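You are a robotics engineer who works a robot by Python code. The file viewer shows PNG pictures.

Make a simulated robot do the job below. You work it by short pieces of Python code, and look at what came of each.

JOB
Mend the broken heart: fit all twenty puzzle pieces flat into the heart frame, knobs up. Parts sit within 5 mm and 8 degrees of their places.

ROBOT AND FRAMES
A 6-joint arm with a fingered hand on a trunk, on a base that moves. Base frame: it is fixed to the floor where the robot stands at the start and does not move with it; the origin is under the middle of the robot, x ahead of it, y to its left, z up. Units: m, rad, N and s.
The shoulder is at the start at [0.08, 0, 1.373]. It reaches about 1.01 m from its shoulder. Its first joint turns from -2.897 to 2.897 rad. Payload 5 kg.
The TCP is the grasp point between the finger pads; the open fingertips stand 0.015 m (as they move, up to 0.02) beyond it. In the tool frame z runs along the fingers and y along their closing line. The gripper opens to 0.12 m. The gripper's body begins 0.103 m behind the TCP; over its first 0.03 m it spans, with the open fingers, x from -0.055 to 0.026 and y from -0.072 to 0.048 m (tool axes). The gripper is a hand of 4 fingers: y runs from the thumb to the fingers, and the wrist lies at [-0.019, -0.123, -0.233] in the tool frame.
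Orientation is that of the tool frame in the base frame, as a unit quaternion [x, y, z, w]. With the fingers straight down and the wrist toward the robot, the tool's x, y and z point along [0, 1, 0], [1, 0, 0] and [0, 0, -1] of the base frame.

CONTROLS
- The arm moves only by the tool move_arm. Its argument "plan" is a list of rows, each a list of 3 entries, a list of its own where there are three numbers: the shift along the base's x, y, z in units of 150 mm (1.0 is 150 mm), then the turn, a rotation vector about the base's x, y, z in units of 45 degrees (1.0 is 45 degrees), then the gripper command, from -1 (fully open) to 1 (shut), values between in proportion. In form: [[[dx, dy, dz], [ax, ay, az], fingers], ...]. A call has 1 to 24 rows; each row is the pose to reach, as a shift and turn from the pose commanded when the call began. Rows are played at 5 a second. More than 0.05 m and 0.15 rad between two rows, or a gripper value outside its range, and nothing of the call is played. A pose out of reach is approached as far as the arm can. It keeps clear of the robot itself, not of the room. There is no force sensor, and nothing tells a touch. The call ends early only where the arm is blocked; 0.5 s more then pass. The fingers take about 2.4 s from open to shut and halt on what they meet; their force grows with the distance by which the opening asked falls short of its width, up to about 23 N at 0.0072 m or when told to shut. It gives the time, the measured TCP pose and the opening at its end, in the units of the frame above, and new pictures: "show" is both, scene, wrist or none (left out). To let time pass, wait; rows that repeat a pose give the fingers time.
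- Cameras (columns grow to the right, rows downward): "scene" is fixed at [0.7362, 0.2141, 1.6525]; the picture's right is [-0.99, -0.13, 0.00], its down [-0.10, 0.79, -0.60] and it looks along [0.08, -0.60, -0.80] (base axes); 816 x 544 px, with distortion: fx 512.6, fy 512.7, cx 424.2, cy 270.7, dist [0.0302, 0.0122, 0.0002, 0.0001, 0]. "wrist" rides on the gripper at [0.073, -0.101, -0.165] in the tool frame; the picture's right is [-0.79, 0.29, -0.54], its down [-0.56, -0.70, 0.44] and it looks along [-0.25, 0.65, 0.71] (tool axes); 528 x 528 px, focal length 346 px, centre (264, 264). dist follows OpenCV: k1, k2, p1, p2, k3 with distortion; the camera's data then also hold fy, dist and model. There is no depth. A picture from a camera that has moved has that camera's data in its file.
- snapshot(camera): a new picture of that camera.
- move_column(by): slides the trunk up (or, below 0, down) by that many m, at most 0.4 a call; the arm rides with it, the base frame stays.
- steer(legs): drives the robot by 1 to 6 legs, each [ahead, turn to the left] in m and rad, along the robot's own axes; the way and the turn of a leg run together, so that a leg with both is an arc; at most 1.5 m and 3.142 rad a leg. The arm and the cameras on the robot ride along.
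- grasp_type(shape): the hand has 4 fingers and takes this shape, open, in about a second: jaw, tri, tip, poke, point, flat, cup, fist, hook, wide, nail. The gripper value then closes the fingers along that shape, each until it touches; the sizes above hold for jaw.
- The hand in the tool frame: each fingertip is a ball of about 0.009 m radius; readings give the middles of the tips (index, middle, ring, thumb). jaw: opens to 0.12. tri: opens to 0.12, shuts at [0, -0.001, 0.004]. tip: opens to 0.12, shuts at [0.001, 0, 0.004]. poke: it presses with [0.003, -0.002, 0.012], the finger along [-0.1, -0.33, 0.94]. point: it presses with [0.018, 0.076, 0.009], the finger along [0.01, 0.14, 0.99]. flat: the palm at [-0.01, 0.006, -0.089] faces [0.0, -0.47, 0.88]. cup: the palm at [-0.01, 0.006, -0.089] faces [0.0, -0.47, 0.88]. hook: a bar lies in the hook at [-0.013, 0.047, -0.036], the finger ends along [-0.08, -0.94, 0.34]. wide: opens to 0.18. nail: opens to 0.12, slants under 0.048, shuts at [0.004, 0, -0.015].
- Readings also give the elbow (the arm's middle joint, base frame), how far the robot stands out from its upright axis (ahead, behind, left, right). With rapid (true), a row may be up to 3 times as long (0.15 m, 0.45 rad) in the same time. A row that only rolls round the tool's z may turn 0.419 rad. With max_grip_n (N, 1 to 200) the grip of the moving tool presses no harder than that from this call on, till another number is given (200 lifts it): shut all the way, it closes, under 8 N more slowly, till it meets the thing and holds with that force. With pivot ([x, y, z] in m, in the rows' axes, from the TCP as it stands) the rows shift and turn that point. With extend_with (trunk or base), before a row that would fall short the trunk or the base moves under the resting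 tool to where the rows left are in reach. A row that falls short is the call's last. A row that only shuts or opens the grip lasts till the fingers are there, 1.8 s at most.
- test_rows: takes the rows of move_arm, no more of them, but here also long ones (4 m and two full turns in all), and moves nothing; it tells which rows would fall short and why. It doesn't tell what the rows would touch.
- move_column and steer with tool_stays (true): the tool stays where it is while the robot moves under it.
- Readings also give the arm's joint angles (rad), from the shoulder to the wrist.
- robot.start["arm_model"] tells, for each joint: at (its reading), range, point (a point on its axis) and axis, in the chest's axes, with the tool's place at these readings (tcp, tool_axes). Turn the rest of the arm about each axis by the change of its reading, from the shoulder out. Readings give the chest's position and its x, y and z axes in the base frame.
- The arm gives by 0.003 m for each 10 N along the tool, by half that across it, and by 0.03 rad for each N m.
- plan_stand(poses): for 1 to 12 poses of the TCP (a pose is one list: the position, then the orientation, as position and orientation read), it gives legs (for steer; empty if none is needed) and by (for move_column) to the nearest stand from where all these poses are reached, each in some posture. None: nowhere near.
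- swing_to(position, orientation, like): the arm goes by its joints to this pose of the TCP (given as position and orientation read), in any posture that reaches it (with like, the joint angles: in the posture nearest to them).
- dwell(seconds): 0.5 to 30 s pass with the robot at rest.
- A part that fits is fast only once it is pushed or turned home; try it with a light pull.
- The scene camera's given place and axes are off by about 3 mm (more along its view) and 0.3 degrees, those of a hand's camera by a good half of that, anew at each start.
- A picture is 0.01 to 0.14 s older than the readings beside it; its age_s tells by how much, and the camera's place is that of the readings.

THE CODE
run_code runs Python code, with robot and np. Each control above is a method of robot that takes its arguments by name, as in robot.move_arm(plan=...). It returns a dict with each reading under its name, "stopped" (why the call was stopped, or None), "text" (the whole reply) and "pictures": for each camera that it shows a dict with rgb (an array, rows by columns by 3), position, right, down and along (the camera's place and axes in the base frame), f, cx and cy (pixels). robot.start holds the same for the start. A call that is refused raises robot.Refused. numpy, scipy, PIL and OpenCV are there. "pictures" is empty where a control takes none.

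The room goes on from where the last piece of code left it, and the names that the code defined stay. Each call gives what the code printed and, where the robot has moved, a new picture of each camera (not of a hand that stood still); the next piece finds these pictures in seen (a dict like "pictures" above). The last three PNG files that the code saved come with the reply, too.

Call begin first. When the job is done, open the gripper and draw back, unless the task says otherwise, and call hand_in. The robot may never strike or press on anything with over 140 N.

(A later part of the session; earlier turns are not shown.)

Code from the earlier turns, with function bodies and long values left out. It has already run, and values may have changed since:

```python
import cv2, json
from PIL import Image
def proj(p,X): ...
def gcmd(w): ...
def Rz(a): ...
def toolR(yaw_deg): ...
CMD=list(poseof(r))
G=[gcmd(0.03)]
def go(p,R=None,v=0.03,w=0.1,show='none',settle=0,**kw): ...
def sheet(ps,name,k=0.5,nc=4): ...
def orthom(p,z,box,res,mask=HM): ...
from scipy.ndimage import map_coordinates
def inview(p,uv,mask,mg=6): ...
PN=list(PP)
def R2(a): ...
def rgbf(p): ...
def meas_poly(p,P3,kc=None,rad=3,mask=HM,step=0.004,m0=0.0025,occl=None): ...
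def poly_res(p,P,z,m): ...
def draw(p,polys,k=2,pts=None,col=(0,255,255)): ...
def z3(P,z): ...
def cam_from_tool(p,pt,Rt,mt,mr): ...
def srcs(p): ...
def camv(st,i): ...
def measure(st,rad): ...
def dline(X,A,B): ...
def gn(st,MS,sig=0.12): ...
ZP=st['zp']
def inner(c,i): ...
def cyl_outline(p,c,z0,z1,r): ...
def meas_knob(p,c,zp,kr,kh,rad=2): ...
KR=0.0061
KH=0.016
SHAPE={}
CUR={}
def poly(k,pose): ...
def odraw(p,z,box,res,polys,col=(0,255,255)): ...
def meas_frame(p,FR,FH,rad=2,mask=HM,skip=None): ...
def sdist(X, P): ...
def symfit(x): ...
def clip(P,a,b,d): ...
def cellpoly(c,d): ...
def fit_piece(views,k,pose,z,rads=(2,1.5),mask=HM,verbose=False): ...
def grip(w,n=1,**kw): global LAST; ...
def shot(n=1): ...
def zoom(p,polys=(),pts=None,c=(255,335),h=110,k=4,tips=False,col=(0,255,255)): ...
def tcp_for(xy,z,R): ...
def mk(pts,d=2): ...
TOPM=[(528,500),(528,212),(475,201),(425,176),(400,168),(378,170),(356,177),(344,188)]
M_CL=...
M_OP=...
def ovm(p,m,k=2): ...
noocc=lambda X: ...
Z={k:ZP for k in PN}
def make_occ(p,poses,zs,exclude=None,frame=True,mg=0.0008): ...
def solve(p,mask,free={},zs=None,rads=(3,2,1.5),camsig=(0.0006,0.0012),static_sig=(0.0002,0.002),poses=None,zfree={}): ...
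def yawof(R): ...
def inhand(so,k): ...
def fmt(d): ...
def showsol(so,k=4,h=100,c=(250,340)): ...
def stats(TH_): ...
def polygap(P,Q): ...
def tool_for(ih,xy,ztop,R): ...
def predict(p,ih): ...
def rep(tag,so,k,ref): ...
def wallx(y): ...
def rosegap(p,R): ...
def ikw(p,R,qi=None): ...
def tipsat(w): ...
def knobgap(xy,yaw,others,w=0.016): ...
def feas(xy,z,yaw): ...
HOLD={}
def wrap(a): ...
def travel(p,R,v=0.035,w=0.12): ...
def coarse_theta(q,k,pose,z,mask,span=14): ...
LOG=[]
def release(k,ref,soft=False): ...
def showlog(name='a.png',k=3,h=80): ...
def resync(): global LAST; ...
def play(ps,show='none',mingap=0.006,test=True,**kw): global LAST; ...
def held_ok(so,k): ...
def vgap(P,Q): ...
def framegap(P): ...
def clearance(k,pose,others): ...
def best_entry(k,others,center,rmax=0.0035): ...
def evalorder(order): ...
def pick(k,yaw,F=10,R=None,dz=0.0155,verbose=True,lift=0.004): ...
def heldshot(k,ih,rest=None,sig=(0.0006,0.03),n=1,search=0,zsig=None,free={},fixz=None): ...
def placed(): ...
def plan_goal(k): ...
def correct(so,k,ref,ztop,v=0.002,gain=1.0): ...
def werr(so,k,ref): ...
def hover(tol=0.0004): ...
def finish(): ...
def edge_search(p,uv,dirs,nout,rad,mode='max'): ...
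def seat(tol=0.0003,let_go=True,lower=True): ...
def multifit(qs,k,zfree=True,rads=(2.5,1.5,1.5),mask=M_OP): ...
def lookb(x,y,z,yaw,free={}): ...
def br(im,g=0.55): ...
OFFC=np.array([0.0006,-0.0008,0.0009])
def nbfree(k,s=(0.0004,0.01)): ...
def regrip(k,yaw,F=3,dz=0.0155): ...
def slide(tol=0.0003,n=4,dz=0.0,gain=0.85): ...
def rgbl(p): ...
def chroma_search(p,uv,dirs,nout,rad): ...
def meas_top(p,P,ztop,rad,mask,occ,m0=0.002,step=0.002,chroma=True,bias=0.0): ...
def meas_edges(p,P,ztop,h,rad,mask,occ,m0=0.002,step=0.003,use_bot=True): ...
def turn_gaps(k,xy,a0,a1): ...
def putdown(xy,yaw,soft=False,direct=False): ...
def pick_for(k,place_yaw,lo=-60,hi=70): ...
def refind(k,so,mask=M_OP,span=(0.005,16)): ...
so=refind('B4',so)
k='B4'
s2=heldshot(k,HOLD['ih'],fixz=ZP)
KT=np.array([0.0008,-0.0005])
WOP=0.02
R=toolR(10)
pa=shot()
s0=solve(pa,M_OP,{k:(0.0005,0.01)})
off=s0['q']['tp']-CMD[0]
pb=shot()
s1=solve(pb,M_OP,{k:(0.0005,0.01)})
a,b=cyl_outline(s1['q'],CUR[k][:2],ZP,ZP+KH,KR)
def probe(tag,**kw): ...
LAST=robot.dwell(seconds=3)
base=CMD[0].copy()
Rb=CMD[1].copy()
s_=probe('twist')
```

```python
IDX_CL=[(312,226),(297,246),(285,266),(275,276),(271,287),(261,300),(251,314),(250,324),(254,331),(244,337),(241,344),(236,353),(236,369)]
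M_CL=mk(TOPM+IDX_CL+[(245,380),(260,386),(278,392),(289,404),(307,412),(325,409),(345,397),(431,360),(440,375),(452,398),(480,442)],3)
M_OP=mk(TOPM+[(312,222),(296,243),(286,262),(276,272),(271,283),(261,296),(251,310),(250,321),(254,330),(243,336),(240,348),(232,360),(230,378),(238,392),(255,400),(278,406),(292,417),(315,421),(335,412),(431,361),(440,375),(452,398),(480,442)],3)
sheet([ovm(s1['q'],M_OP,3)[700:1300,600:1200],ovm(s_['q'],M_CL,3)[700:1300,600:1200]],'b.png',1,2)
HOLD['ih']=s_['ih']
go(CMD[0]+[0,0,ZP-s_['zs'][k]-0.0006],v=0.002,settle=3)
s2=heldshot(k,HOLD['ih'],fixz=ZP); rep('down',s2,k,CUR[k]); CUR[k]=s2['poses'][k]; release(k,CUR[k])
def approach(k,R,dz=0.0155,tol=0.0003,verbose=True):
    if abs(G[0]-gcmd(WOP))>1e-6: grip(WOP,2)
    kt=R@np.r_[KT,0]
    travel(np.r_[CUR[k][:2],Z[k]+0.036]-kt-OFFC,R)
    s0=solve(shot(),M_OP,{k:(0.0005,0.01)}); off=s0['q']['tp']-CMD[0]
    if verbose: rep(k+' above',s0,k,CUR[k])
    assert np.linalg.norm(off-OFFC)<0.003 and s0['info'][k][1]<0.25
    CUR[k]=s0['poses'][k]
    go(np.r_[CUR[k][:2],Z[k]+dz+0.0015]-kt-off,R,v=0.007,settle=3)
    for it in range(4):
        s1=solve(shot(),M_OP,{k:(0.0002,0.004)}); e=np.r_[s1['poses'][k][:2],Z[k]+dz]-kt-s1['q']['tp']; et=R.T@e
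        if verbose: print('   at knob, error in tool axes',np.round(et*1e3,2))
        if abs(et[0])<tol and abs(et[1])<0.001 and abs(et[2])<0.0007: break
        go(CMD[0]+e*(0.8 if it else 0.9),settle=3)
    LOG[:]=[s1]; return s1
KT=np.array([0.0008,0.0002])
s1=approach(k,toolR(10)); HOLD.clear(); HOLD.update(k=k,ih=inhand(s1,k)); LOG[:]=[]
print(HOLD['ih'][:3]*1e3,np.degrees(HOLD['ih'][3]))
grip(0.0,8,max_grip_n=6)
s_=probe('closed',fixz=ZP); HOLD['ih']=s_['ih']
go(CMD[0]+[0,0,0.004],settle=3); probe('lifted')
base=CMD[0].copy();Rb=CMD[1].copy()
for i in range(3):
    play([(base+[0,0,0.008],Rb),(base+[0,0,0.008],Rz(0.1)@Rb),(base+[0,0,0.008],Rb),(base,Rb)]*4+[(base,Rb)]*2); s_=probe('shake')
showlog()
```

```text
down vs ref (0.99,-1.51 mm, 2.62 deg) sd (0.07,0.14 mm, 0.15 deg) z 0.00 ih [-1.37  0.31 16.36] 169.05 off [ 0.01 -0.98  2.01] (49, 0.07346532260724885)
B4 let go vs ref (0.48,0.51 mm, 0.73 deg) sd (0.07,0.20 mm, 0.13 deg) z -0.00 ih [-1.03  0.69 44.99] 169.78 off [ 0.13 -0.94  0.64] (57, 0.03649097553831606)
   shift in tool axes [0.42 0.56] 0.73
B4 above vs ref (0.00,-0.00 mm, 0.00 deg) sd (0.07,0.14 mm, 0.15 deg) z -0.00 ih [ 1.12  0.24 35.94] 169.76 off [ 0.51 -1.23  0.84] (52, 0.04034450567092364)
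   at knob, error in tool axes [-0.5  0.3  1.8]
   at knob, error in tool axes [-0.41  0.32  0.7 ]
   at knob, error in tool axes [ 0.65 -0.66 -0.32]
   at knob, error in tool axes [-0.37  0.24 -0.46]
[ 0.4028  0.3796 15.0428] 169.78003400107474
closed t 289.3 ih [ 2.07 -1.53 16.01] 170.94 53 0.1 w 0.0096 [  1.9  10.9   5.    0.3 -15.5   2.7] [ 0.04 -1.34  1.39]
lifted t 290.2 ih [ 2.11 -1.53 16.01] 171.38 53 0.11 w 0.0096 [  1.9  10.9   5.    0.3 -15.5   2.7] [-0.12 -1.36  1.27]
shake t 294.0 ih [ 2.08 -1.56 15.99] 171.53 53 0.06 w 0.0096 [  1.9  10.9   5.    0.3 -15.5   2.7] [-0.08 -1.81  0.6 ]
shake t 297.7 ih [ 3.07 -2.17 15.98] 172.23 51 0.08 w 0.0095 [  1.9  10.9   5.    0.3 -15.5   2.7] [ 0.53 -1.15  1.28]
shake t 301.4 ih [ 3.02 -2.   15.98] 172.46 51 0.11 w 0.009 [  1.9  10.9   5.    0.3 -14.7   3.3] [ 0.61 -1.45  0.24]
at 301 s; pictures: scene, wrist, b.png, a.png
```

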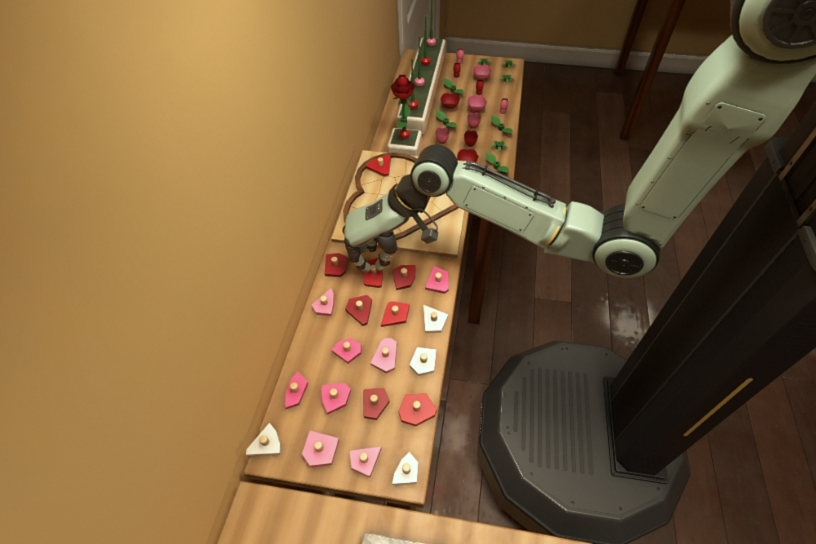

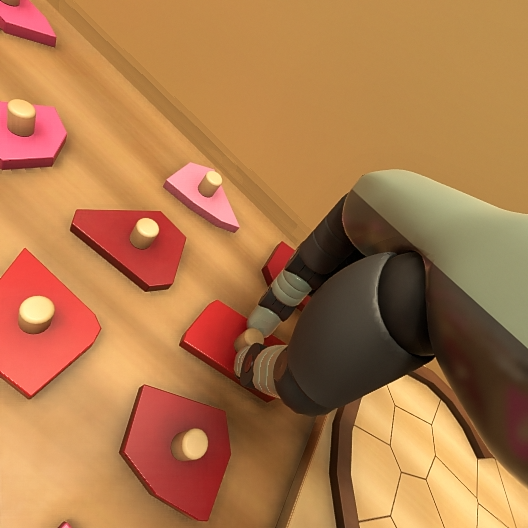

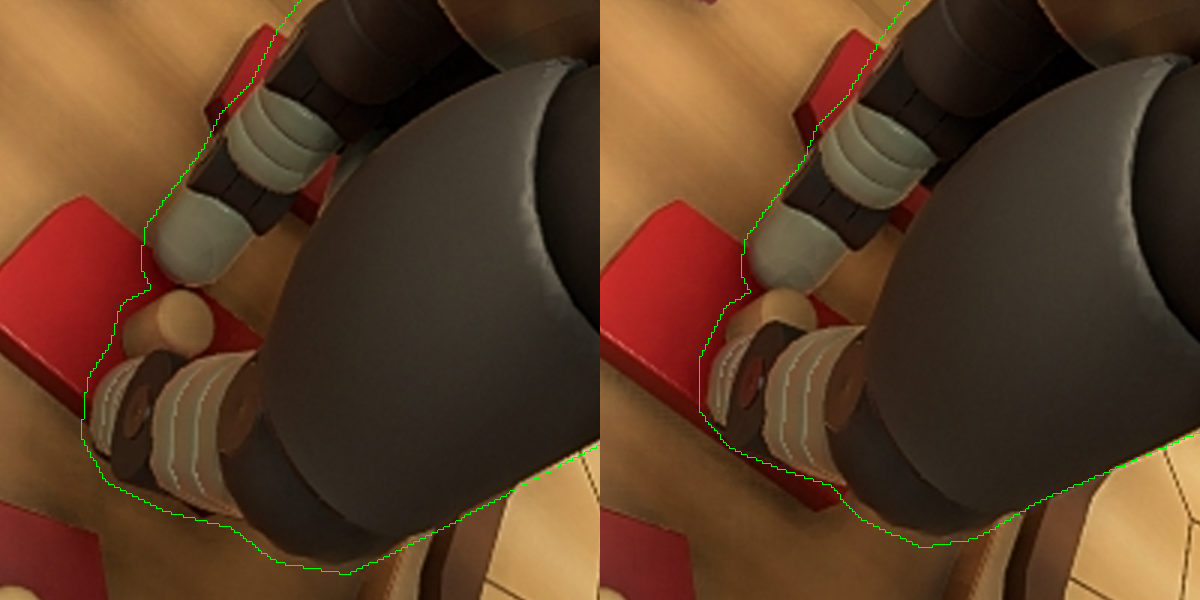

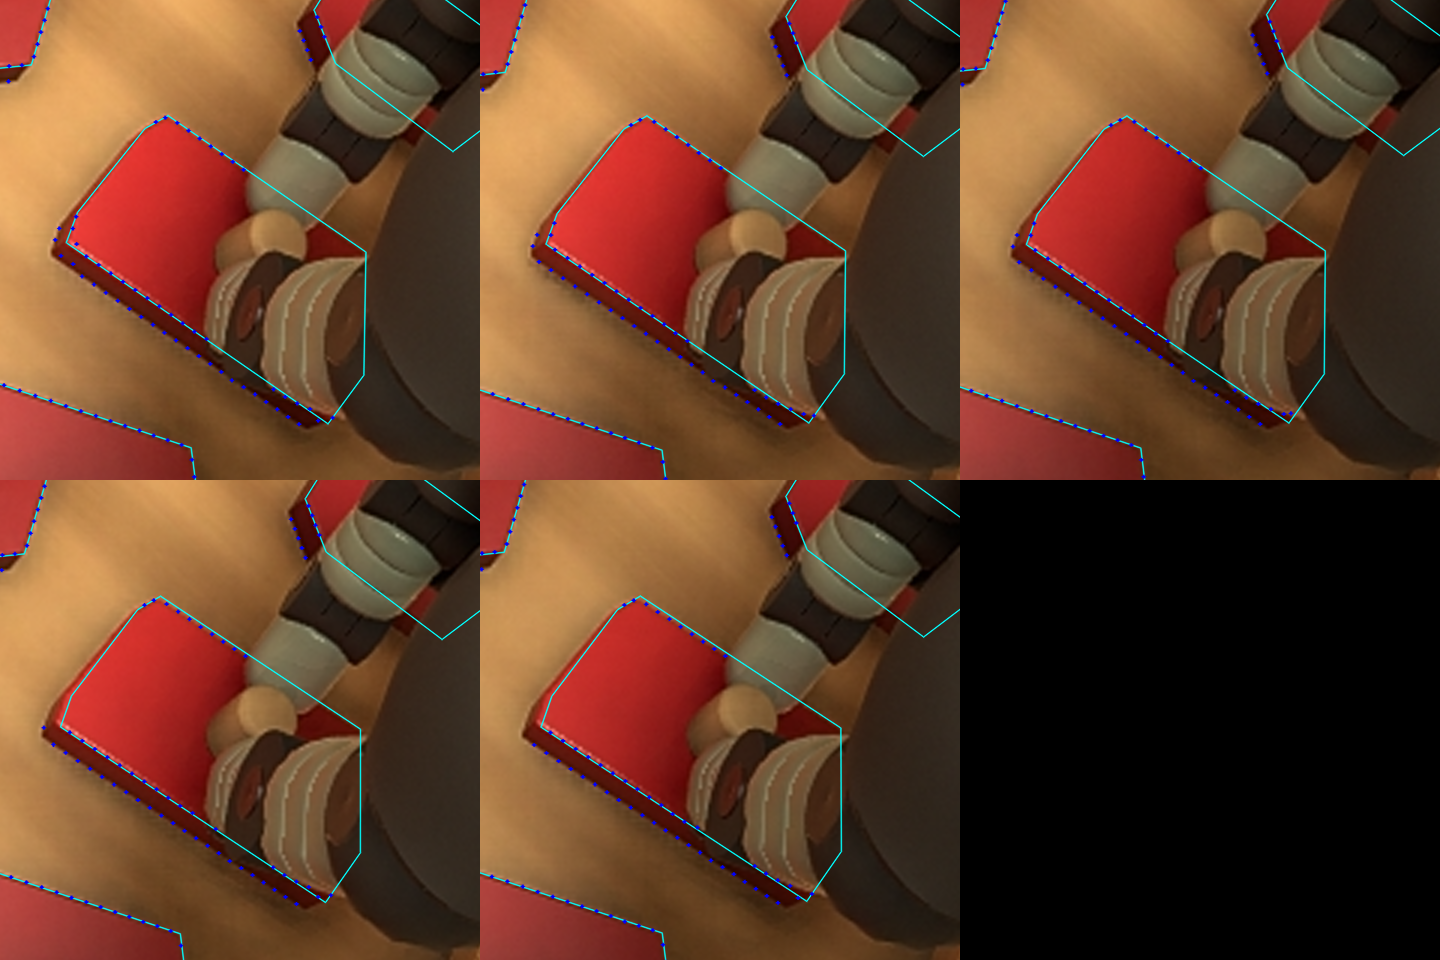

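```python
def setdown_here(s_,z0=None):
    k=HOLD['k']; z0=z0 or ZP
    go(CMD[0]+[0,0,z0-s_['zs'][k]-0.0006],v=0.002,settle=3)
    s2=heldshot(k,s_['ih'],fixz=z0,sig=(0.002,0.05)); rep('down',s2,k,CUR[k]); CUR[k]=s2['poses'][k]; return release(k,CUR[k])
setdown_here(s_)
def trial(F,w,n=5,dz=0.015,yaw=10):
    global LAST
    print('--- trial F',F,'w',w)
    s1=approach(k,toolR(yaw),dz=dz,verbose=False,tol=0.0005); HOLD.clear(); HOLD.update(k=k,ih=inhand(s1,k)); LOG[:]=[]
    print(HOLD['ih'][:3]*1e3,np.degrees(HOLD['ih'][3]))
    grip(w,8,max_grip_n=F)
    s_=probe('closed',fixz=ZP); HOLD['ih']=s_['ih']
    go(CMD[0]+[0,0,0.004],settle=3); s_=probe('lifted')
    base=CMD[0].copy();Rb=CMD[1].copy()
    for i in range(n):
        play([(base+[0,0,0.006],Rb),(base+[0,0,0.006],Rz(0.1)@Rb),(base+[0,0,0.006],Rb),(base,Rb)]*4+[(base,Rb)]*2); s_=probe('shake'); 
        if np.linalg.norm(s_['ih'][:2]-HOLD['ih'][:2])>0.0025: break
    showlog(); setdown_here(s_)
trial(200,0.008)
trial(200,0.0)
```

```text
down vs ref (-1.90,2.47 mm, 0.76 deg) sd (0.07,0.14 mm, 0.14 deg) z -0.00 ih [ 4.21 -1.55 16.45] 170.55 off [ 0.48 -1.32  1.31] (56, 0.10436033556972431)
B4 let go vs ref (-0.22,0.21 mm, -0.09 deg) sd (0.07,0.16 mm, 0.13 deg) z -0.00 ih [ 4.39 -1.37 45.62] 170.47 off [-0.05 -1.29  0.48] (60, 0.027345407229152543)
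   shift in tool axes [ 0.25 -0.18] -0.09
--- trial F 200 w 0.008
[ 1.1856  0.0476 14.9802] 170.44805483803685
closed t 313.7 ih [ 2.57  0.1  15.63] 172.32 47 0.06 w 0.0124 [  2.2  11.3   3.5   1.5 -14.5   3.2] [ 0.4  -1.02  0.84]
lifted t 315.0 ih [ 3.81 -0.23 15.59] 165.77 56 0.11 w 0.0123 [  2.5  14.5   4.5   1.4 -14.3   2.7] [ 0.53 -1.04  0.55]
shake t 318.7 ih [ 2.8  -0.3  15.59] 167.49 52 0.07 w 0.0129 [  1.5  13.5   5.3   1.3 -13.7   2.6] [ 0.82 -1.04  0.85]
shake t 322.4 ih [ 2.83 -0.33 15.59] 167.62 50 0.1 w 0.0129 [  1.5  13.5   5.3   1.3 -13.7   2.6] [ 0.45 -1.49  0.86]
shake t 326.1 ih [ 2.53 -0.57 15.59] 170.45 50 0.09 w 0.013 [  1.5  13.5   5.3   0.9 -14.2   1.8] [ 0.91 -1.43  1.07]
shake t 330.0 ih [ 2.58 -0.58 15.62] 170.42 50 0.11 w 0.013 [  1.5  13.5   5.3   0.9 -14.2   1.8] [-0.38 -1.23  1.31]
shake t 334.1 ih [ 3.27 -0.53 15.6 ] 166.75 52 0.09 w 0.01 [  1.5  13.5   5.3   1.5 -14.2   2.8] [-0.17 -1.41  1.4 ]
down vs ref (-0.40,1.93 mm, -3.77 deg) sd (0.07,0.14 mm, 0.13 deg) z -0.00 ih [ 2.94 -0.15 16.25] 166.5 off [ 0.4  -0.78  2.64] (52, 0.044979445982339064)
B4 let go vs ref (0.23,0.26 mm, -0.01 deg) sd (0.07,0.12 mm, 0.13 deg) z -0.00 ih [ 3.25  0.49 44.11] 166.46 off [-0.07 -0.93  0.49] (66, 0.04731763244795124)
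   shift in tool axes [0.21 0.27] -0.01
--- trial F 200 w 0.0
[ 0.366  -0.2532 14.7501] 166.49158770972318
closed t 345.9 ih [ 0.49 -2.36 15.49] 167.92 55 0.08 w 0.0126 [  2.2  14.9   4.3  -0.2 -15.9   2.7] [ 0.25 -0.97  1.42]
lifted t 346.8 ih [ 0.35 -2.3  15.47] 168.99 54 0.1 w 0.0126 [  2.2  14.9   4.3  -0.2 -15.9   2.7] [ 0.25 -1.03  0.24]
shake t 350.5 ih [ 0.8  -2.95 15.44] 169.45 49 0.04 w 0.0099 [  2.7  11.9   4.3   1.  -13.9   2.6] [ 0.95 -2.07  1.57]
shake t 354.2 ih [ 1.62 -2.41 15.47] 170.26 49 0.04 w 0.0113 [  2.6  12.2   4.1   1.  -13.9   2.6] [ 0.47 -1.61  0.97]
shake t 358.1 ih [ 1.17 -3.73 15.46] 174.8 37 0.06 w 0.0002 [ 3.1  3.7  5.2 -0.8 -6.9  2.8] [ 0.33 -1.25  1.2 ]
shake t 361.8 ih [ 1.14 -3.84 15.47] 174.64 37 0.05 w 0.0002 [ 3.1  3.7  5.2 -0.8 -6.9  2.8] [ 0.57 -1.08  0.72]
shake t 365.5 ih [ 1.51 -3.25 15.44] 174.7 37 0.03 w 0.0002 [ 3.1  3.7  5.2 -0.8 -6.9  2.8] [ 0.25 -1.35  0.24]
down vs ref (-1.93,0.39 mm, 7.92 deg) sd (0.10,0.25 mm, 0.25 deg) z 0.00 ih [ 1.34 -2.01 15.59] 174.59 off [ 0.26 -1.15  0.98] (35, 0.05186643245177775)
B4 let go vs ref (0.27,0.69 mm, -0.03 deg) sd (0.09,0.27 mm, 0.23 deg) z 0.00 ih [ 2.   -1.77 45.6 ] 174.55 off [ 0.16 -1.21  0.98] (43, 0.0601863616813891)
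   shift in tool axes [0.63 0.38] -0.03
at 370 s; pictures: scene, wrist, a.png
```

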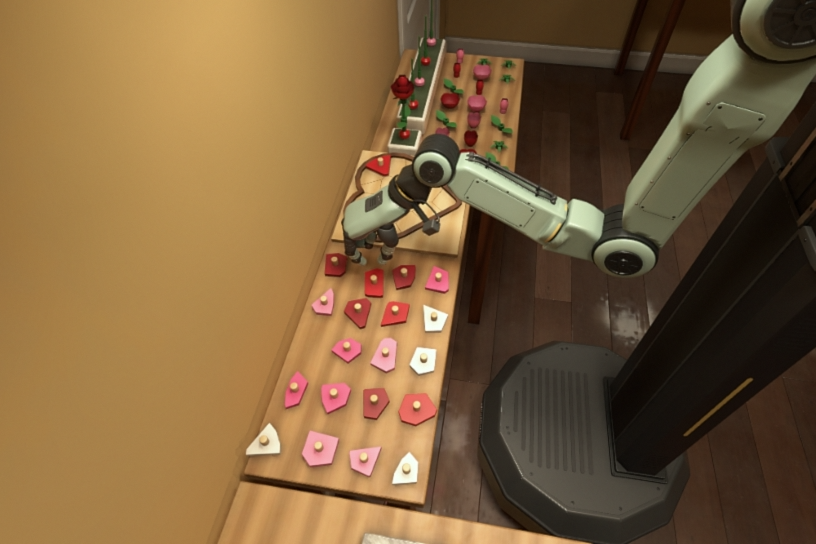

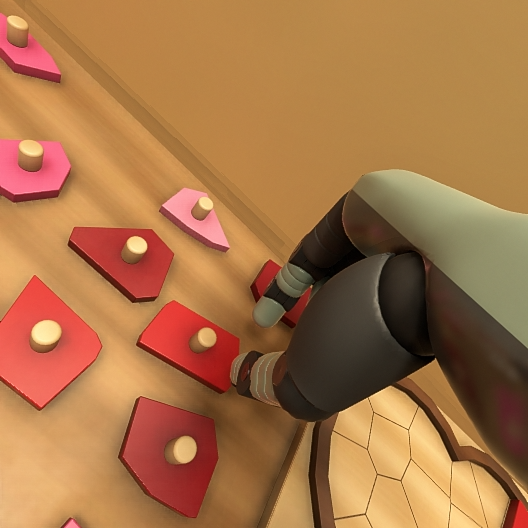

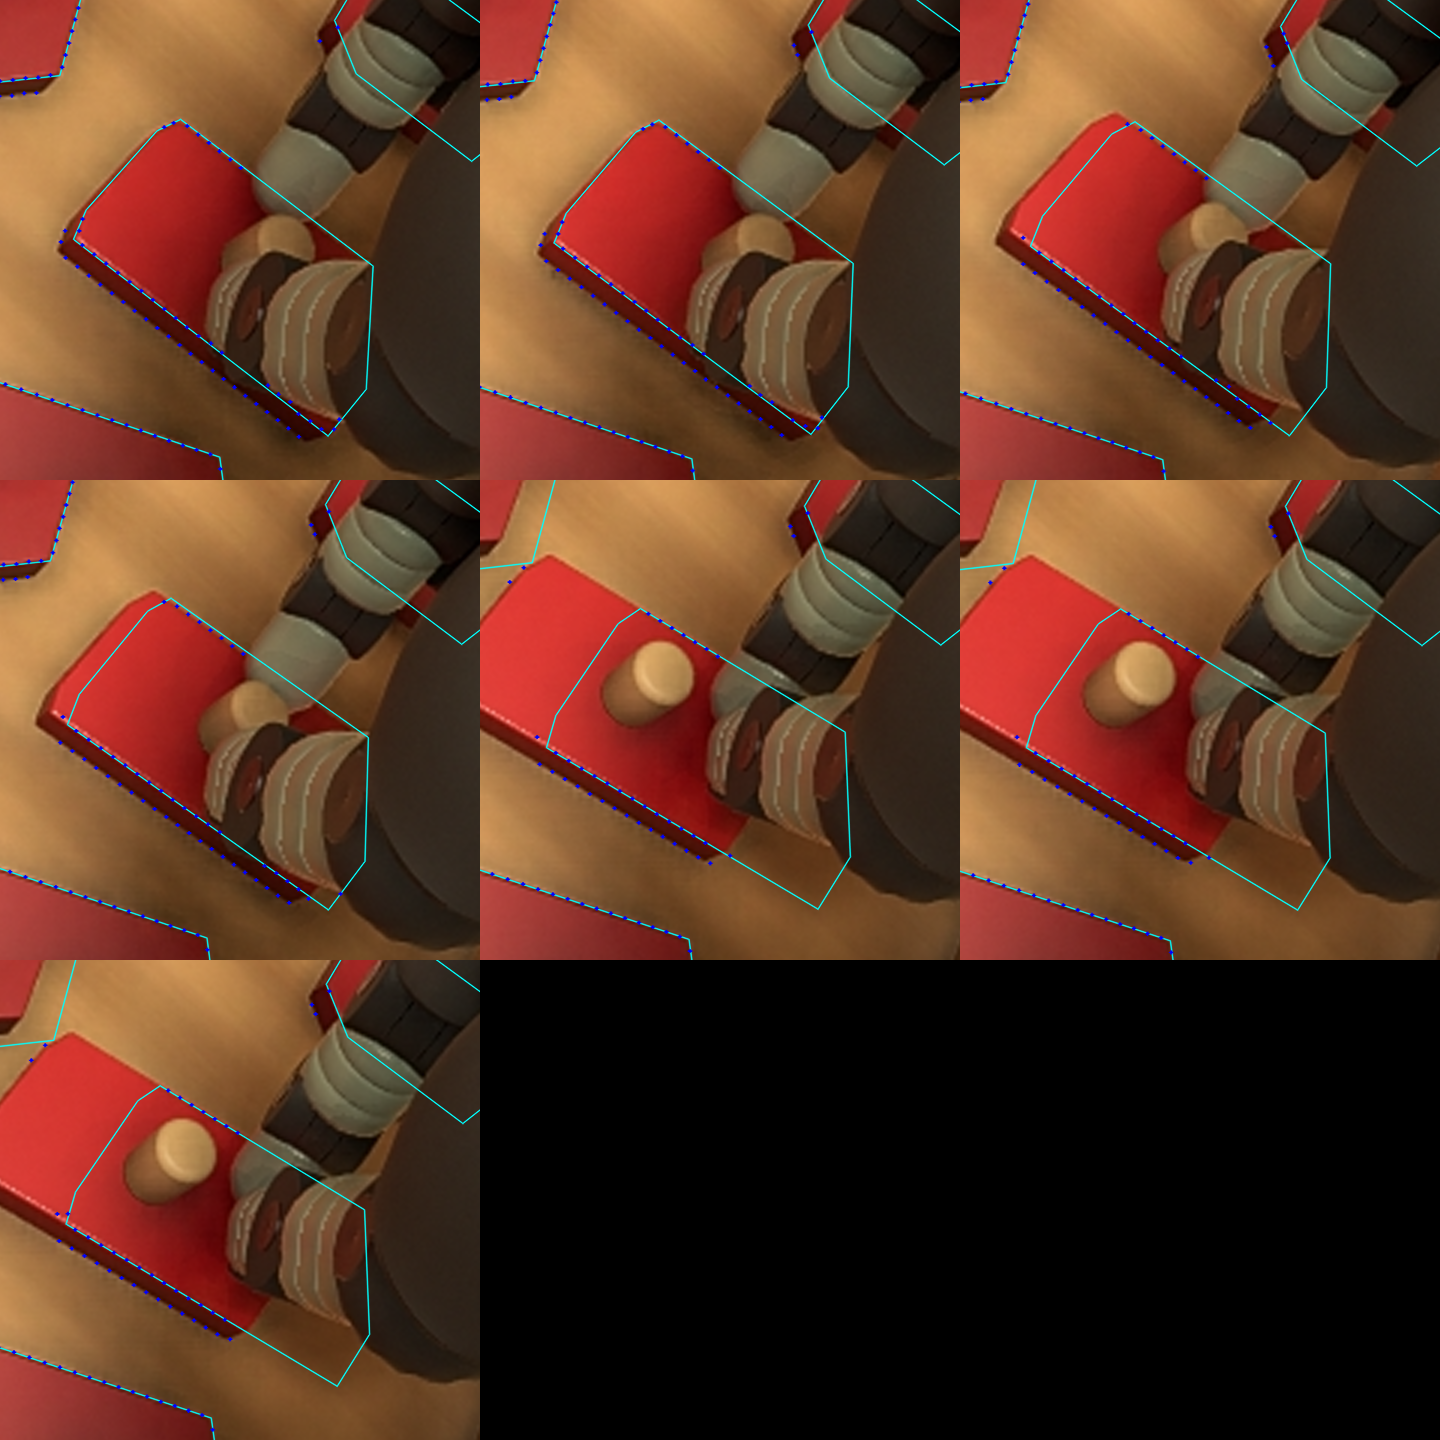

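```python
TIPSET=dict(M_CL=M_CL.copy(),M_OP=M_OP.copy())
go(CMD[0]+[0,0,0.05]); go([0.93,-0.44,0.90],10,settle=3)
p=shot(2); ps=dict(CUR); ps.pop('B4'); ps.pop('B3'); so=solve(p,M_OP,poses=ps)
CUR['B4']=CUR['B4']+[-0.003,0.0165,0]
for kk in ('B4','B3'):
    so=refind(kk,so,span=(0.005,8)); rep(kk,so,kk,CUR[kk]); CUR[kk]=so['poses'][kk]
Image.fromarray(odraw(so['q'],ZP,(0.80,1.04,-0.47,-0.25),0.0003,[poly(j,CUR[j]) for j in PN])).save('b.png')
print(polygap(poly('B4',CUR['B4']),poly('B3',CUR['B3'])))
LAST=robot.grasp_type(shape='tri'); WOP=0.018; grip(WOP,3); KT=np.array([-0.0004,0.0026])
M_CL=mk(TOPM+[(300,228),(292,235),(282,235),(272,246),(270,263),(260,275),(248,279),(243,292),(242,302),(233,314),(233,328),(241,335),(241,342),(236,351),(236,368),(245,379),(260,385),(276,390),(287,402),(307,410),(325,408),(345,396),(430,359),(440,375),(452,398),(480,442)],3)
M_OP=mk(TOPM+[(298,222),(284,229),(276,240),(275,254),(262,263),(252,270),(248,287),(238,302),(238,314),(248,323),(246,333),(238,340),(241,351),(232,360),(230,378),(238,391),(255,399),(278,405),(292,416),(315,420),(335,411),(430,360),(440,375),(452,398),(480,442)],3)
TRISET=dict(M_CL=M_CL.copy(),M_OP=M_OP.copy())
```

```text
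B4 vs ref (-0.36,3.68 mm, 0.04 deg) sd (0.08,0.11 mm, 0.14 deg) z 0.00 ih [63.09 -8.34 93.68] 174.56 off [ 0.09 -0.92  1.42] (88, 0.09122479171950201)
B3 vs ref (1.40,6.61 mm, -2.81 deg) sd (0.10,0.13 mm, 0.21 deg) z 0.00 ih [130.34  20.97  93.96] -114.94 off [ 0.05 -0.97  1.4 ] (77, 0.11596288328702734)
0.006861487457015576
at 375 s; pictures: scene, wrist, b.png
```

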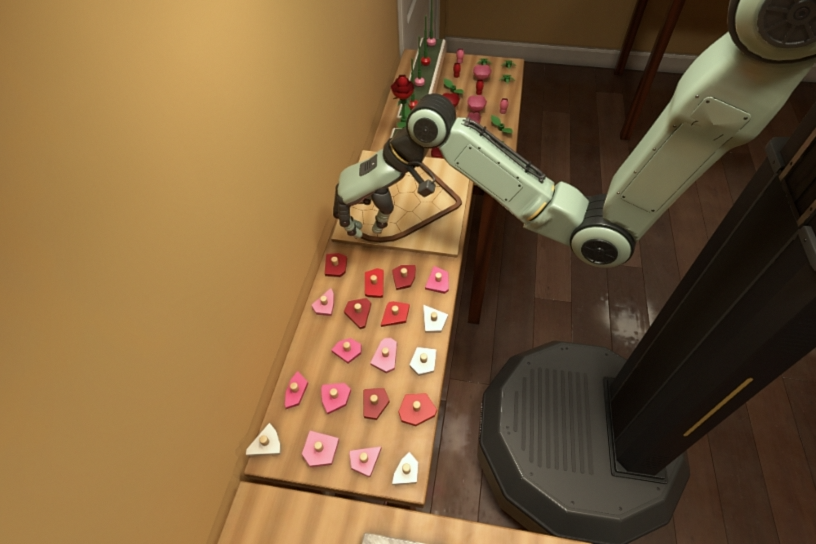

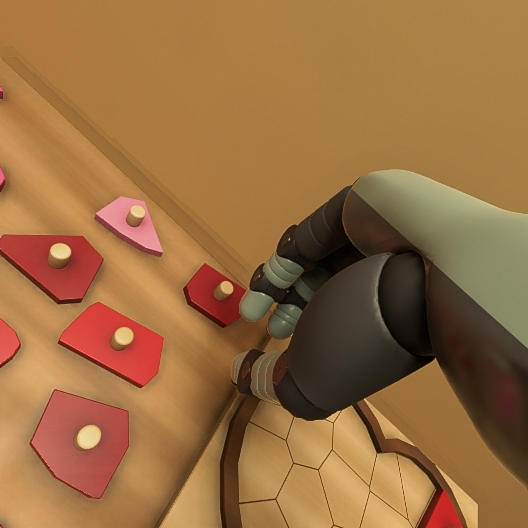

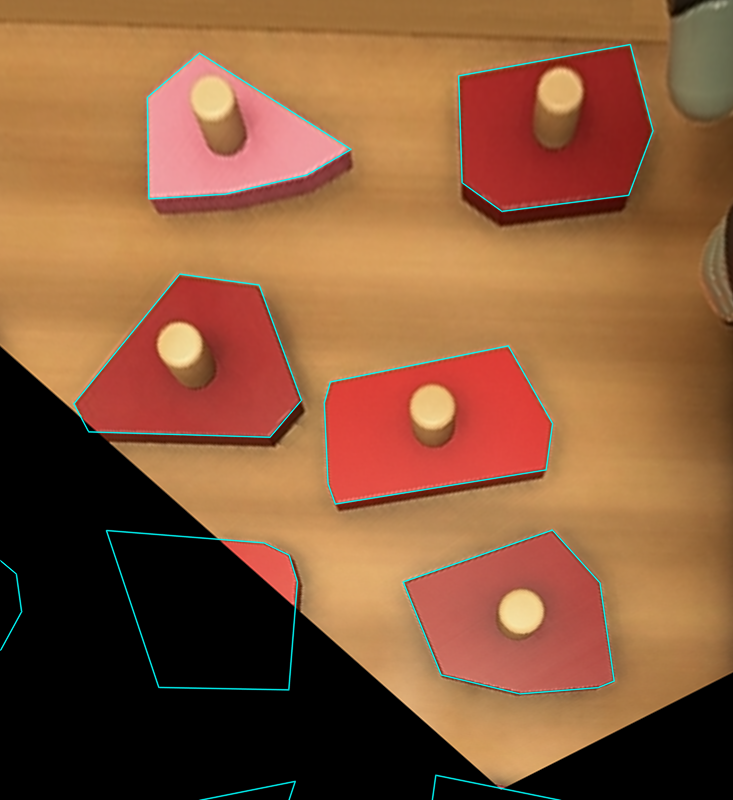

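```python
def trial(F,w,n=5,dz=0.015,yaw=40,to=None):
    global LAST
    print('--- trial F',F,'w',w)
    s1=approach(k,toolR(yaw),dz=dz,verbose=False,tol=0.0006); HOLD.clear(); HOLD.update(k=k,ih=inhand(s1,k)); LOG[:]=[]
    print(HOLD['ih'][:3]*1e3,np.degrees(HOLD['ih'][3]))
    grip(w,8,max_grip_n=F)
    s_=probe('closed',fixz=ZP); HOLD['ih']=s_['ih']; n0=s_['info'][k][0]
    go(CMD[0]+[0,0,0.004],settle=3); s_=probe('lifted')
    if np.linalg.norm(s_['ih'][:2]-HOLD['ih'][:2])<0.002:
        if to is not None: go(CMD[0]+np.r_[np.array(to)-CUR[k][:2],0],v=0.008,settle=2)
        base=CMD[0].copy();Rb=CMD[1].copy()
        for i in range(n):
            play([(base+[0,0,0.006],Rb),(base+[0,0,0.006],Rz(0.1)@Rb),(base+[0,0,0.006],Rb),(base,Rb)]*4+[(base,Rb)]*2); s_=probe('shake'); 
            if np.linalg.norm(s_['ih'][:2]-HOLD['ih'][:2])>0.0025 or s_['info'][k][0]<0.75*n0: break
    tr=list(LOG); setdown_here(s_); return tr
def probe(tag,**kw):
    s_=heldshot(k,HOLD['ih'],search=8,sig=(0.002,0.05),**kw); ih=s_['ih']
    print(tag,'t %.1f'%LAST['clock'],'ih',np.round(ih[:3]*1e3,2),round(np.degrees(ih[3]),2),s_['info'].get(k),'w',LAST['width'],np.round(np.array(LAST['fingertips'])[[0,1,3]].ravel()*1e3,1)); LOG.append(s_); return s_
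t1=trial(200,0.004,to=(0.925,-0.408))
t2=trial(200,0.002)
sheet([showsol(x,3,70,(250,340)) for x in t1[:2]+t1[-2:]+t2[:2]+t2[-2:]],'a.png',0.9,4)
```

```text
--- trial F 200 w 0.004
[-0.3797  2.9215 15.3466] 144.358853141845
closed t 382.3 ih [-1.01  4.16 15.05] 143.57 (41, 0.029678317624941535) w 0.0056 [ 11.4  12.    3.7 -11.7  10.7   4.4   0.7  -9.    2.6]
lifted t 383.3 ih [ 0.52  5.14 15.1 ] 142.79 (53, 0.06662299623206441) w 0.0057 [ 10.7  11.7   3.8 -12.2  10.4   3.3  -0.2 -10.    2.9]
shake t 389.1 ih [ 0.61  2.84 14.96] 144.76 (56, 0.08281894675359601) w 0.0056 [ 10.7  13.2   4.8 -11.7  11.    4.1   1.2 -11.    2.1]
shake t 393.2 ih [ 0.83  3.3  14.95] 145.92 (54, 0.08630555625690953) w 0.0049 [ 11.8  12.3   5.6 -11.9   9.9   3.9   1.2 -11.    2.1]
shake t 397.2 ih [ 0.99  3.44 14.95] 147.14 (55, 0.05082609297369045) w 0.0056 [ 10.7  12.9   5.  -11.9   9.9   3.9   1.2 -11.    2.1]
shake t 400.9 ih [ 1.04  3.47 14.98] 146.39 (55, 0.0387801251901462) w 0.0056 [ 10.7  12.9   5.  -11.9   9.9   3.9   1.2 -11.    2.1]
shake t 404.6 ih [ 0.93  3.49 14.99] 147.33 (55, 0.0560573329386726) w 0.0056 [ 10.7  12.9   5.  -11.9   9.9   3.9   1.2 -11.    2.1]
down vs ref (13.38,-26.56 mm, 2.12 deg) sd (0.07,0.10 mm, 0.14 deg) z -0.00 ih [ 0.98  3.96 15.19] 146.47 off [ 0.59 -1.15  1.98] (55, 0.04385809756561002)
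B4 let go vs ref (-0.00,0.17 mm, -0.02 deg) sd (0.07,0.10 mm, 0.14 deg) z -0.00 ih [ 1.11  4.36 43.22] 146.49 off [ 0.12 -1.35  0.02] (68, 0.06689285723019522)
   shift in tool axes [0.13 0.1 ] -0.02
--- trial F 200 w 0.002
[-0.7384  2.5248 15.1357] 146.4895558144574
closed t 417.1 ih [-2.02  2.5  15.03] 145.37 (5, 0.07391273936119183) w 0.0 [ 10.8   3.8   3.4 -12.1   4.7   4.1  -0.1  -1.8   2.3]
lifted t 418.4 ih [-3.22  1.77 14.97] 141.32 (11, 0.15773326655879086) w 0.0 [ 10.9   4.4   5.2 -13.1   3.3   4.1  -0.1  -0.1   1.6]
shake t 422.6 ih [-1.8   3.28 14.99] 135.41 (12, 0.1735334195400581) w 0.0 [ 11.2   4.8   5.1 -13.1   3.3   4.1  -0.1  -0.5   1.3]
shake t 426.7 ih [-1.53  2.91 14.96] 143.04 (8, 0.08631948955613572) w 0.0 [ 11.5   5.    3.6 -12.8   3.3   3.3  -0.2   1.1   0.5]
shake t 430.3 ih [-3.83  1.53 14.93] 145.15 (8, 0.2482053999168448) w 0.0 [ 11.5   5.    3.6 -12.8   3.3   3.3  -0.2   1.1   0.5]
shake t 434.0 ih [-1.64  3.26 14.94] 141.82 (7, 0.235042387494821) w 0.0 [ 11.5   5.    3.6 -12.8   3.3   3.3  -0.2   1.1   0.5]
shake t 437.7 ih [-2.02  2.59 14.95] 138.35 (7, 0.15646271399943856) w 0.0 [ 11.5   5.    3.6 -12.8   3.3   3.3  -0.2   1.1   0.5]
down vs ref (0.07,-1.89 mm, -7.53 deg) sd (0.41,0.41 mm, 1.83 deg) z -0.00 ih [-2.08  1.87 14.78] 139.14 off [ 0.32 -1.3   0.84] (5, 0.050193259862999634)
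B4 let go vs ref (0.30,0.32 mm, -0.59 deg) sd (0.55,0.62 mm, 1.39 deg) z 0.00 ih [-2.43  2.15 44.24] 138.55 off [-0.05 -0.95  0.3 ] (6, 0.3610700481596734)
   shift in tool axes [0.05 0.43] -0.59
at 443 s; pictures: scene, wrist, a.png
```

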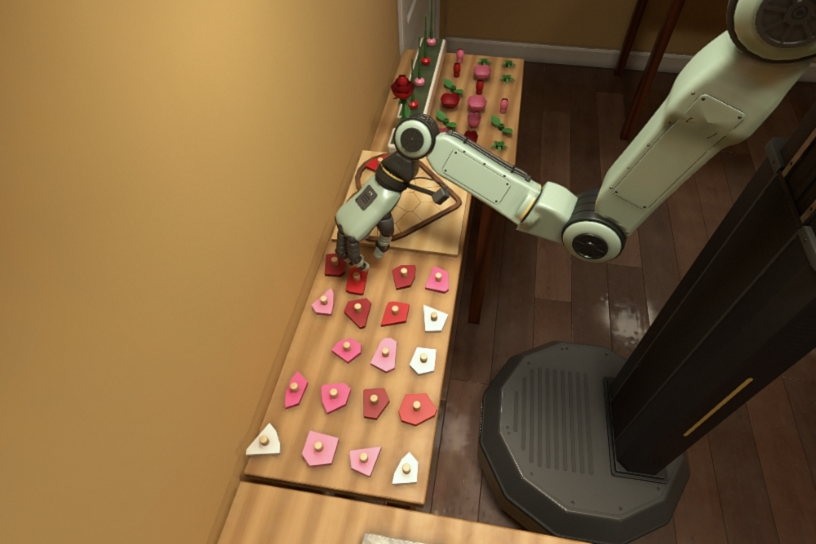

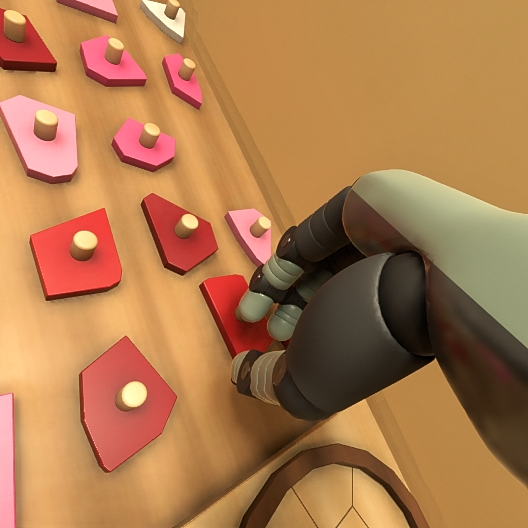

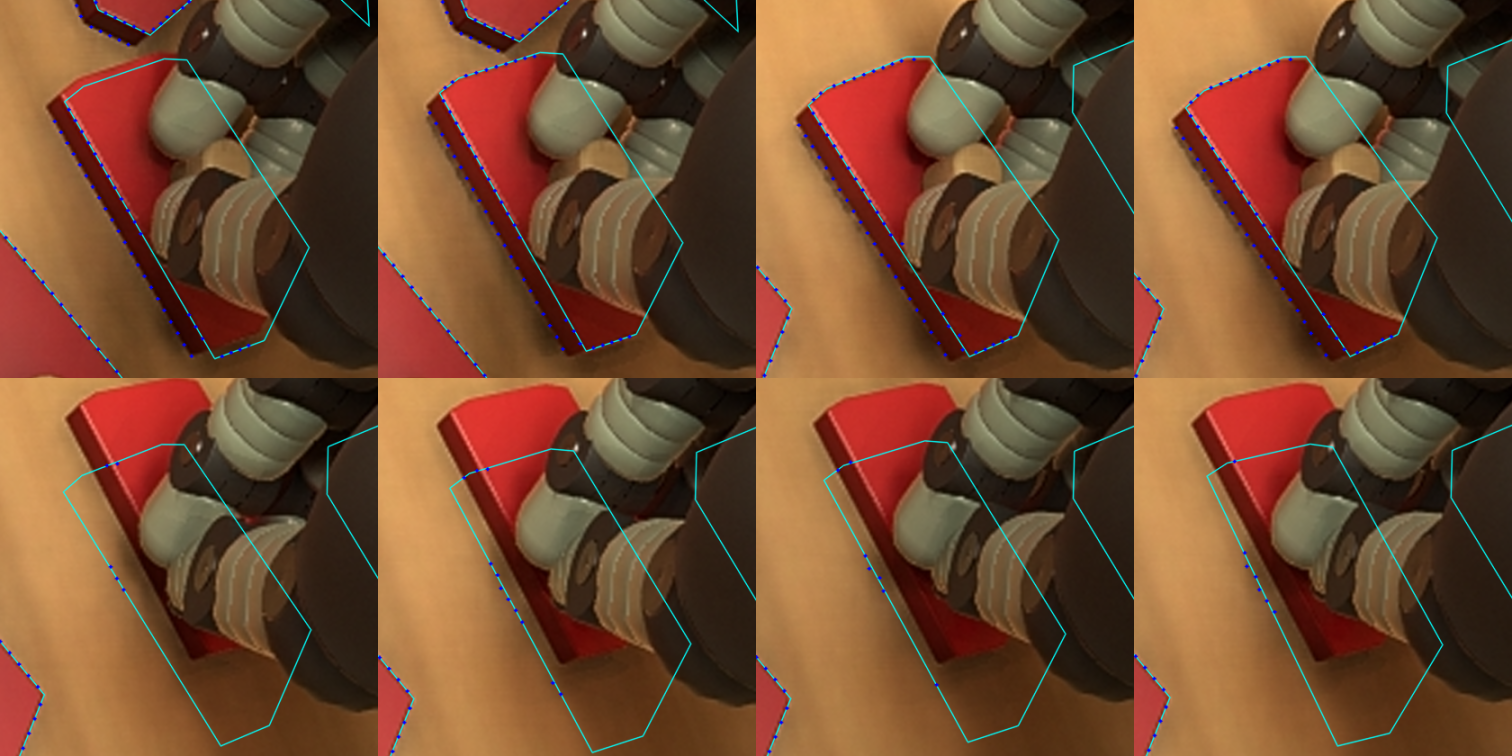

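```python
go(CMD[0]+[0,0,0.05]); go([0.95,-0.45,0.90],10,settle=3)
p=shot(2); ps=dict(CUR); ps.pop('B4'); so=solve(p,M_OP,poses=ps)
Image.fromarray(odraw(so['q'],ZP,(0.80,1.04,-0.47,-0.25),0.0003,[poly(j,CUR[j]) for j in PN if j!='B4'])).save('b.png')
def locate(k,q,mask=None,span=0.03):
    # knob-free search by colour: match the outline on a top-down picture
    mask=M_OP if mask is None else mask; c=CUR[k]; res=0.001; box=(c[0]-0.08,c[0]+0.08,c[1]-0.08,c[1]+0.08)
    o,m=orthom(q,Z[k],box,res,mask); o=np.sqrt(o.astype(np.float32)+4)
    g=np.sqrt(sum(cv2.Sobel(o[...,i],cv2.CV_32F,1,0)**2+cv2.Sobel(o[...,i],cv2.CV_32F,0,1)**2 for i in range(3))); g=np.sqrt(g)*cv2.erode(m.astype(np.uint8),np.ones((3,3)))
    best=[]; n=int(span/res)
    for da in np.radians(np.arange(-40,41,2)):
        P=SHAPE[k]@R2(c[2]+da).T; T=np.zeros((101,101),np.uint8); cv2.polylines(T,[np.round((50-P[:,::-1]/res)*16).astype(np.int32)],True,255,1,cv2.LINE_AA,4)
        r_=cv2.matchTemplate(g.astype(np.float32),T.astype(np.float32)/T.sum(),cv2.TM_CCORR); i,j=np.unravel_index(r_.argmax(),r_.shape)
        best.append((r_.max(),box[1]-(i+50)*res,box[3]-(j+50)*res,c[2]+da))
    b=max(best); return solve(q,mask,{k:(0.002,0.05)},poses={**CUR,k:np.array(b[1:])})
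so=locate('B4',so['q']); rep('B4',so,'B4',CUR['B4']); CUR['B4']=so['poses']['B4']; print(CUR['B4'],[round(polygap(poly('B4',CUR['B4']),poly(j,CUR[j]))*1e3) for j in ('A3','A4','B3')])
assert so['info']['B4'][0]>50
t1=trial(7,0.004,to=(0.925,-0.408),n=4)
assert LOG[-1]['info'][k][0]>40
t2=trial(7,0.005,n=4)
sheet([showsol(x,3,70,(250,340)) for x in t1[:2]+t1[-2:]+t2[:2]+t2[-2:]],'a.png',0.9,4)
```

```text
Traceback (most recent call last):
  File "code63", line 16, in <module>
    so=locate('B4',so['q']); rep('B4',so,'B4',CUR['B4']); CUR['B4']=so['poses']['B4']; print(CUR['B4'],[round(polygap(poly('B4',CUR['B4']),poly(j,CUR[j]))*1e3) for j in ('A3','A4','B3')])
  File "code63", line 13, in locate
    r_=cv2.matchTemplate(g.astype(np.float32),T.astype(np.float32)/T.sum(),cv2.TM_CCORR); i,j=np.unravel_index(r_.argmax(),r_.shape)
cv2.error: OpenCV(4.12.0) /io/opencv/modules/imgproc/src/templmatch.cpp:1168: error: (-215:Assertion failed) (depth == CV_8U || depth == CV_32F) && type == _templ.type() && _img.dims() <= 2 in function 'matchTemplate'
at 445 s; pictures: scene, wrist, b.png
```

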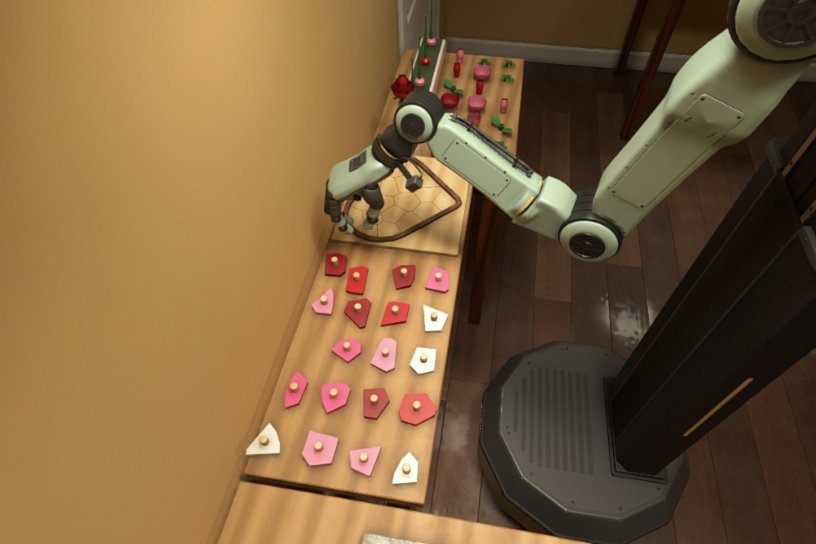

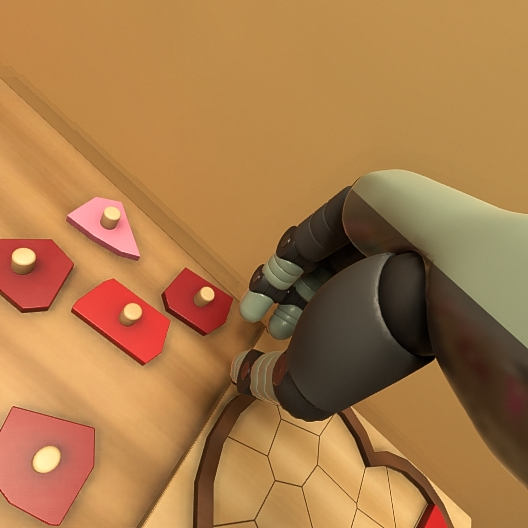

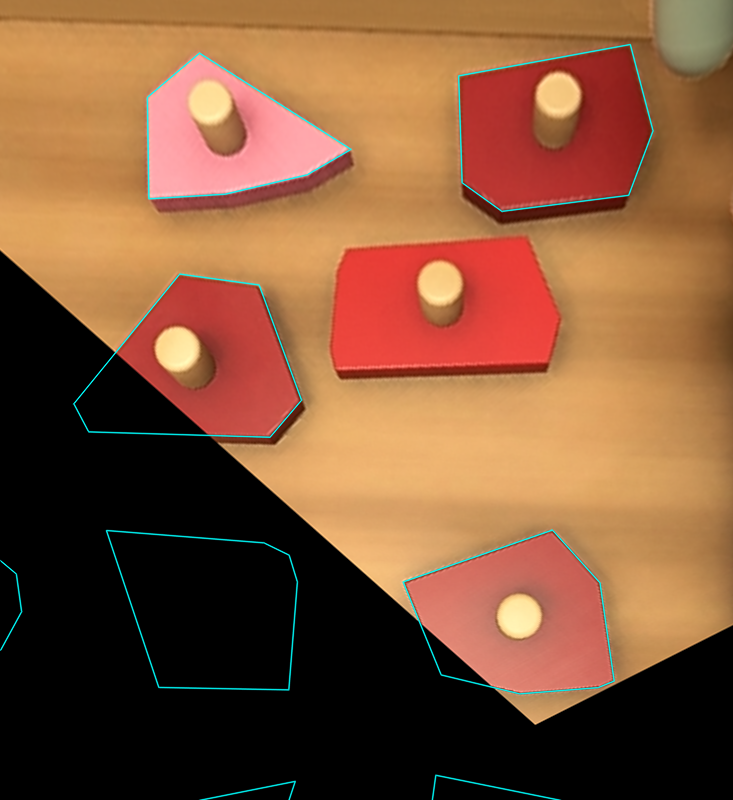

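```python
def locate(k,q,mask=None,span=0.03):
    mask=M_OP if mask is None else mask; c=CUR[k]; res=0.001; box=(c[0]-0.08,c[0]+0.08,c[1]-0.08,c[1]+0.08)
    o,m=orthom(q,Z[k],box,res,mask); o=np.sqrt(o.astype(np.float32)+4)
    g=np.sqrt(sum(cv2.Sobel(o[...,i],cv2.CV_32F,1,0)**2+cv2.Sobel(o[...,i],cv2.CV_32F,0,1)**2 for i in range(3))); g=np.sqrt(g)*cv2.erode(m.astype(np.uint8),np.ones((3,3)))
    best=[]
    for da in np.radians(np.arange(-40,41,2)):
        P=SHAPE[k]@R2(c[2]+da).T; T=np.zeros((101,101),np.uint8); cv2.polylines(T,[np.round((50-P[:,::-1]/res)*16).astype(np.int32)],True,255,1,cv2.LINE_AA,4)
        r_=cv2.matchTemplate(g.astype(np.float32),(T/T.sum()).astype(np.float32),cv2.TM_CCORR); i,j=np.unravel_index(r_.argmax(),r_.shape)
        best.append((r_.max(),box[1]-(i+50)*res,box[3]-(j+50)*res,c[2]+da))
    b=max(best); return solve(q,mask,{k:(0.002,0.05)},poses={**CUR,k:np.array(b[1:])})
so=locate('B4',so['q']); rep('B4',so,'B4',CUR['B4']); CUR['B4']=so['poses']['B4']; print(CUR['B4'],[round(polygap(poly('B4',CUR['B4']),poly(j,CUR[j]))*1e3) for j in ('A3','A4','B3')])
assert so['info']['B4'][0]>50
t1=trial(7,0.004,to=(0.925,-0.408),n=4)
assert LOG[-1]['info'][k][0]>40
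t2=trial(7,0.005,n=4)
sheet([showsol(x,3,70,(250,340)) for x in t1[:2]+t1[-2:]+t2[:2]+t2[-2:]],'a.png',0.9,4)
```

```text
B4 vs ref (22.46,24.78 mm, -1.18 deg) sd (0.08,0.11 mm, 0.14 deg) z 0.00 ih [67.81  9.42 92.44] 167.3 off [ 0.06 -0.85  0.37] (88, 0.05870224444639368)
[ 0.9483 -0.3828  3.088 ] [25, 8, 13]
--- trial F 7 w 0.004
[-0.7771  3.0559 14.7432] 136.96280556497243
closed t 452.0 ih [ 0.03  3.33 14.59] 136.57 (51, 0.05143913675437195) w 0.0085 [ 10.7  10.4   4.3 -11.1  10.9   3.9   0.8 -12.    2.1]
lifted t 452.9 ih [-0.03  3.31 14.51] 136.66 (51, 0.051760528401516154) w 0.0085 [ 10.7  10.4   4.3 -11.1  10.9   3.9   0.8 -12.    2.1]
shake t 458.5 ih [ 0.01  2.47 14.5 ] 136.55 (53, 0.05517873951114234) w 0.0063 [ 10.7  10.4   4.3 -11.9  10.7   4.1  -0.2 -11.9   1.6]
shake t 462.6 ih [ 0.21  2.37 14.55] 136.46 (53, 0.04555888832423022) w 0.0061 [ 11.1  11.4   5.5 -11.2  10.8   3.4  -0.2 -11.9   1.6]
shake t 466.7 ih [ 0.54  1.84 14.56] 136.51 (53, 0.02743999398021055) w 0.0047 [ 11.1  11.4   5.5 -10.9  10.7   4.1  -0.2 -11.9   1.6]
shake t 470.7 ih [ 0.4   1.98 14.59] 137.38 (55, 0.0754473702848479) w 0.0053 [ 11.   11.1   4.3 -11.4  10.1   5.   -0.2 -11.9   1.6]
down vs ref (-23.93,-24.91 mm, -0.87 deg) sd (0.07,0.11 mm, 0.15 deg) z -0.00 ih [ 0.19  3.05 15.11] 136.17 off [ 0.29 -0.94  1.85] (52, 0.03691611440557779)
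B4 let go vs ref (-0.27,-0.41 mm, -0.09 deg) sd (0.07,0.11 mm, 0.14 deg) z -0.00 ih [-0.04  2.49 43.79] 136.13 off [ 0.25 -0.88  0.54] (63, 0.05300485226720792)
   shift in tool axes [-0.14 -0.48] -0.09
--- trial F 7 w 0.005
[-0.3797  2.7333 15.3204] 136.12269559512217
closed t 482.8 ih [-0.33  4.29 15.37] 136.31 (50, 0.045132544734323675) w 0.0058 [ 11.   12.4   3.5 -10.9  13.3   4.4  -0.2  -9.5   2.6]
lifted t 484.0 ih [-0.27  4.44 15.35] 137.26 (49, 0.04334361445750576) w 0.0072 [ 11.   12.4   3.5 -10.9  13.3   4.4  -0.2  -9.5   2.6]
shake t 487.7 ih [-0.2   4.23 15.28] 136.84 (48, 0.05397243135067404) w 0.0075 [ 11.   12.4   3.5 -11.1  12.3   3.5   0.1  -9.7   1.9]
shake t 491.4 ih [-0.48  4.27 15.32] 136.67 (49, 0.07907813349708726) w 0.0065 [ 10.2  10.4   4.9 -12.2  12.    4.1  -0.2 -11.    2.9]
shake t 495.5 ih [-0.38  3.1  15.34] 139.52 (56, 0.07331850818934668) w 0.004 [ 11.   11.4   4.7 -12.1  12.3   5.2  -0.2 -11.    2.9]
shake t 499.2 ih [ 0.2   2.34 15.34] 138.3 (58, 0.035816846781882336) w 0.0033 [ 11.1  12.5   5.  -12.1  12.3   5.2   0.2 -12.1   4.4]
down vs ref (0.79,0.52 mm, 2.43 deg) sd (0.07,0.09 mm, 0.14 deg) z -0.00 ih [-0.25  3.5  16.11] 138.33 off [ 0.33 -1.04  1.84] (57, 0.053622026076923734)
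B4 let go vs ref (-0.02,-0.11 mm, 0.05 deg) sd (0.07,0.10 mm, 0.14 deg) z -0.00 ih [-0.21  2.92 45.03] 138.41 off [ 0.62 -0.92  0.77] (68, 0.06387970319571534)
   shift in tool axes [-0.07 -0.08] 0.05
at 504 s; pictures: scene, wrist, a.png
```

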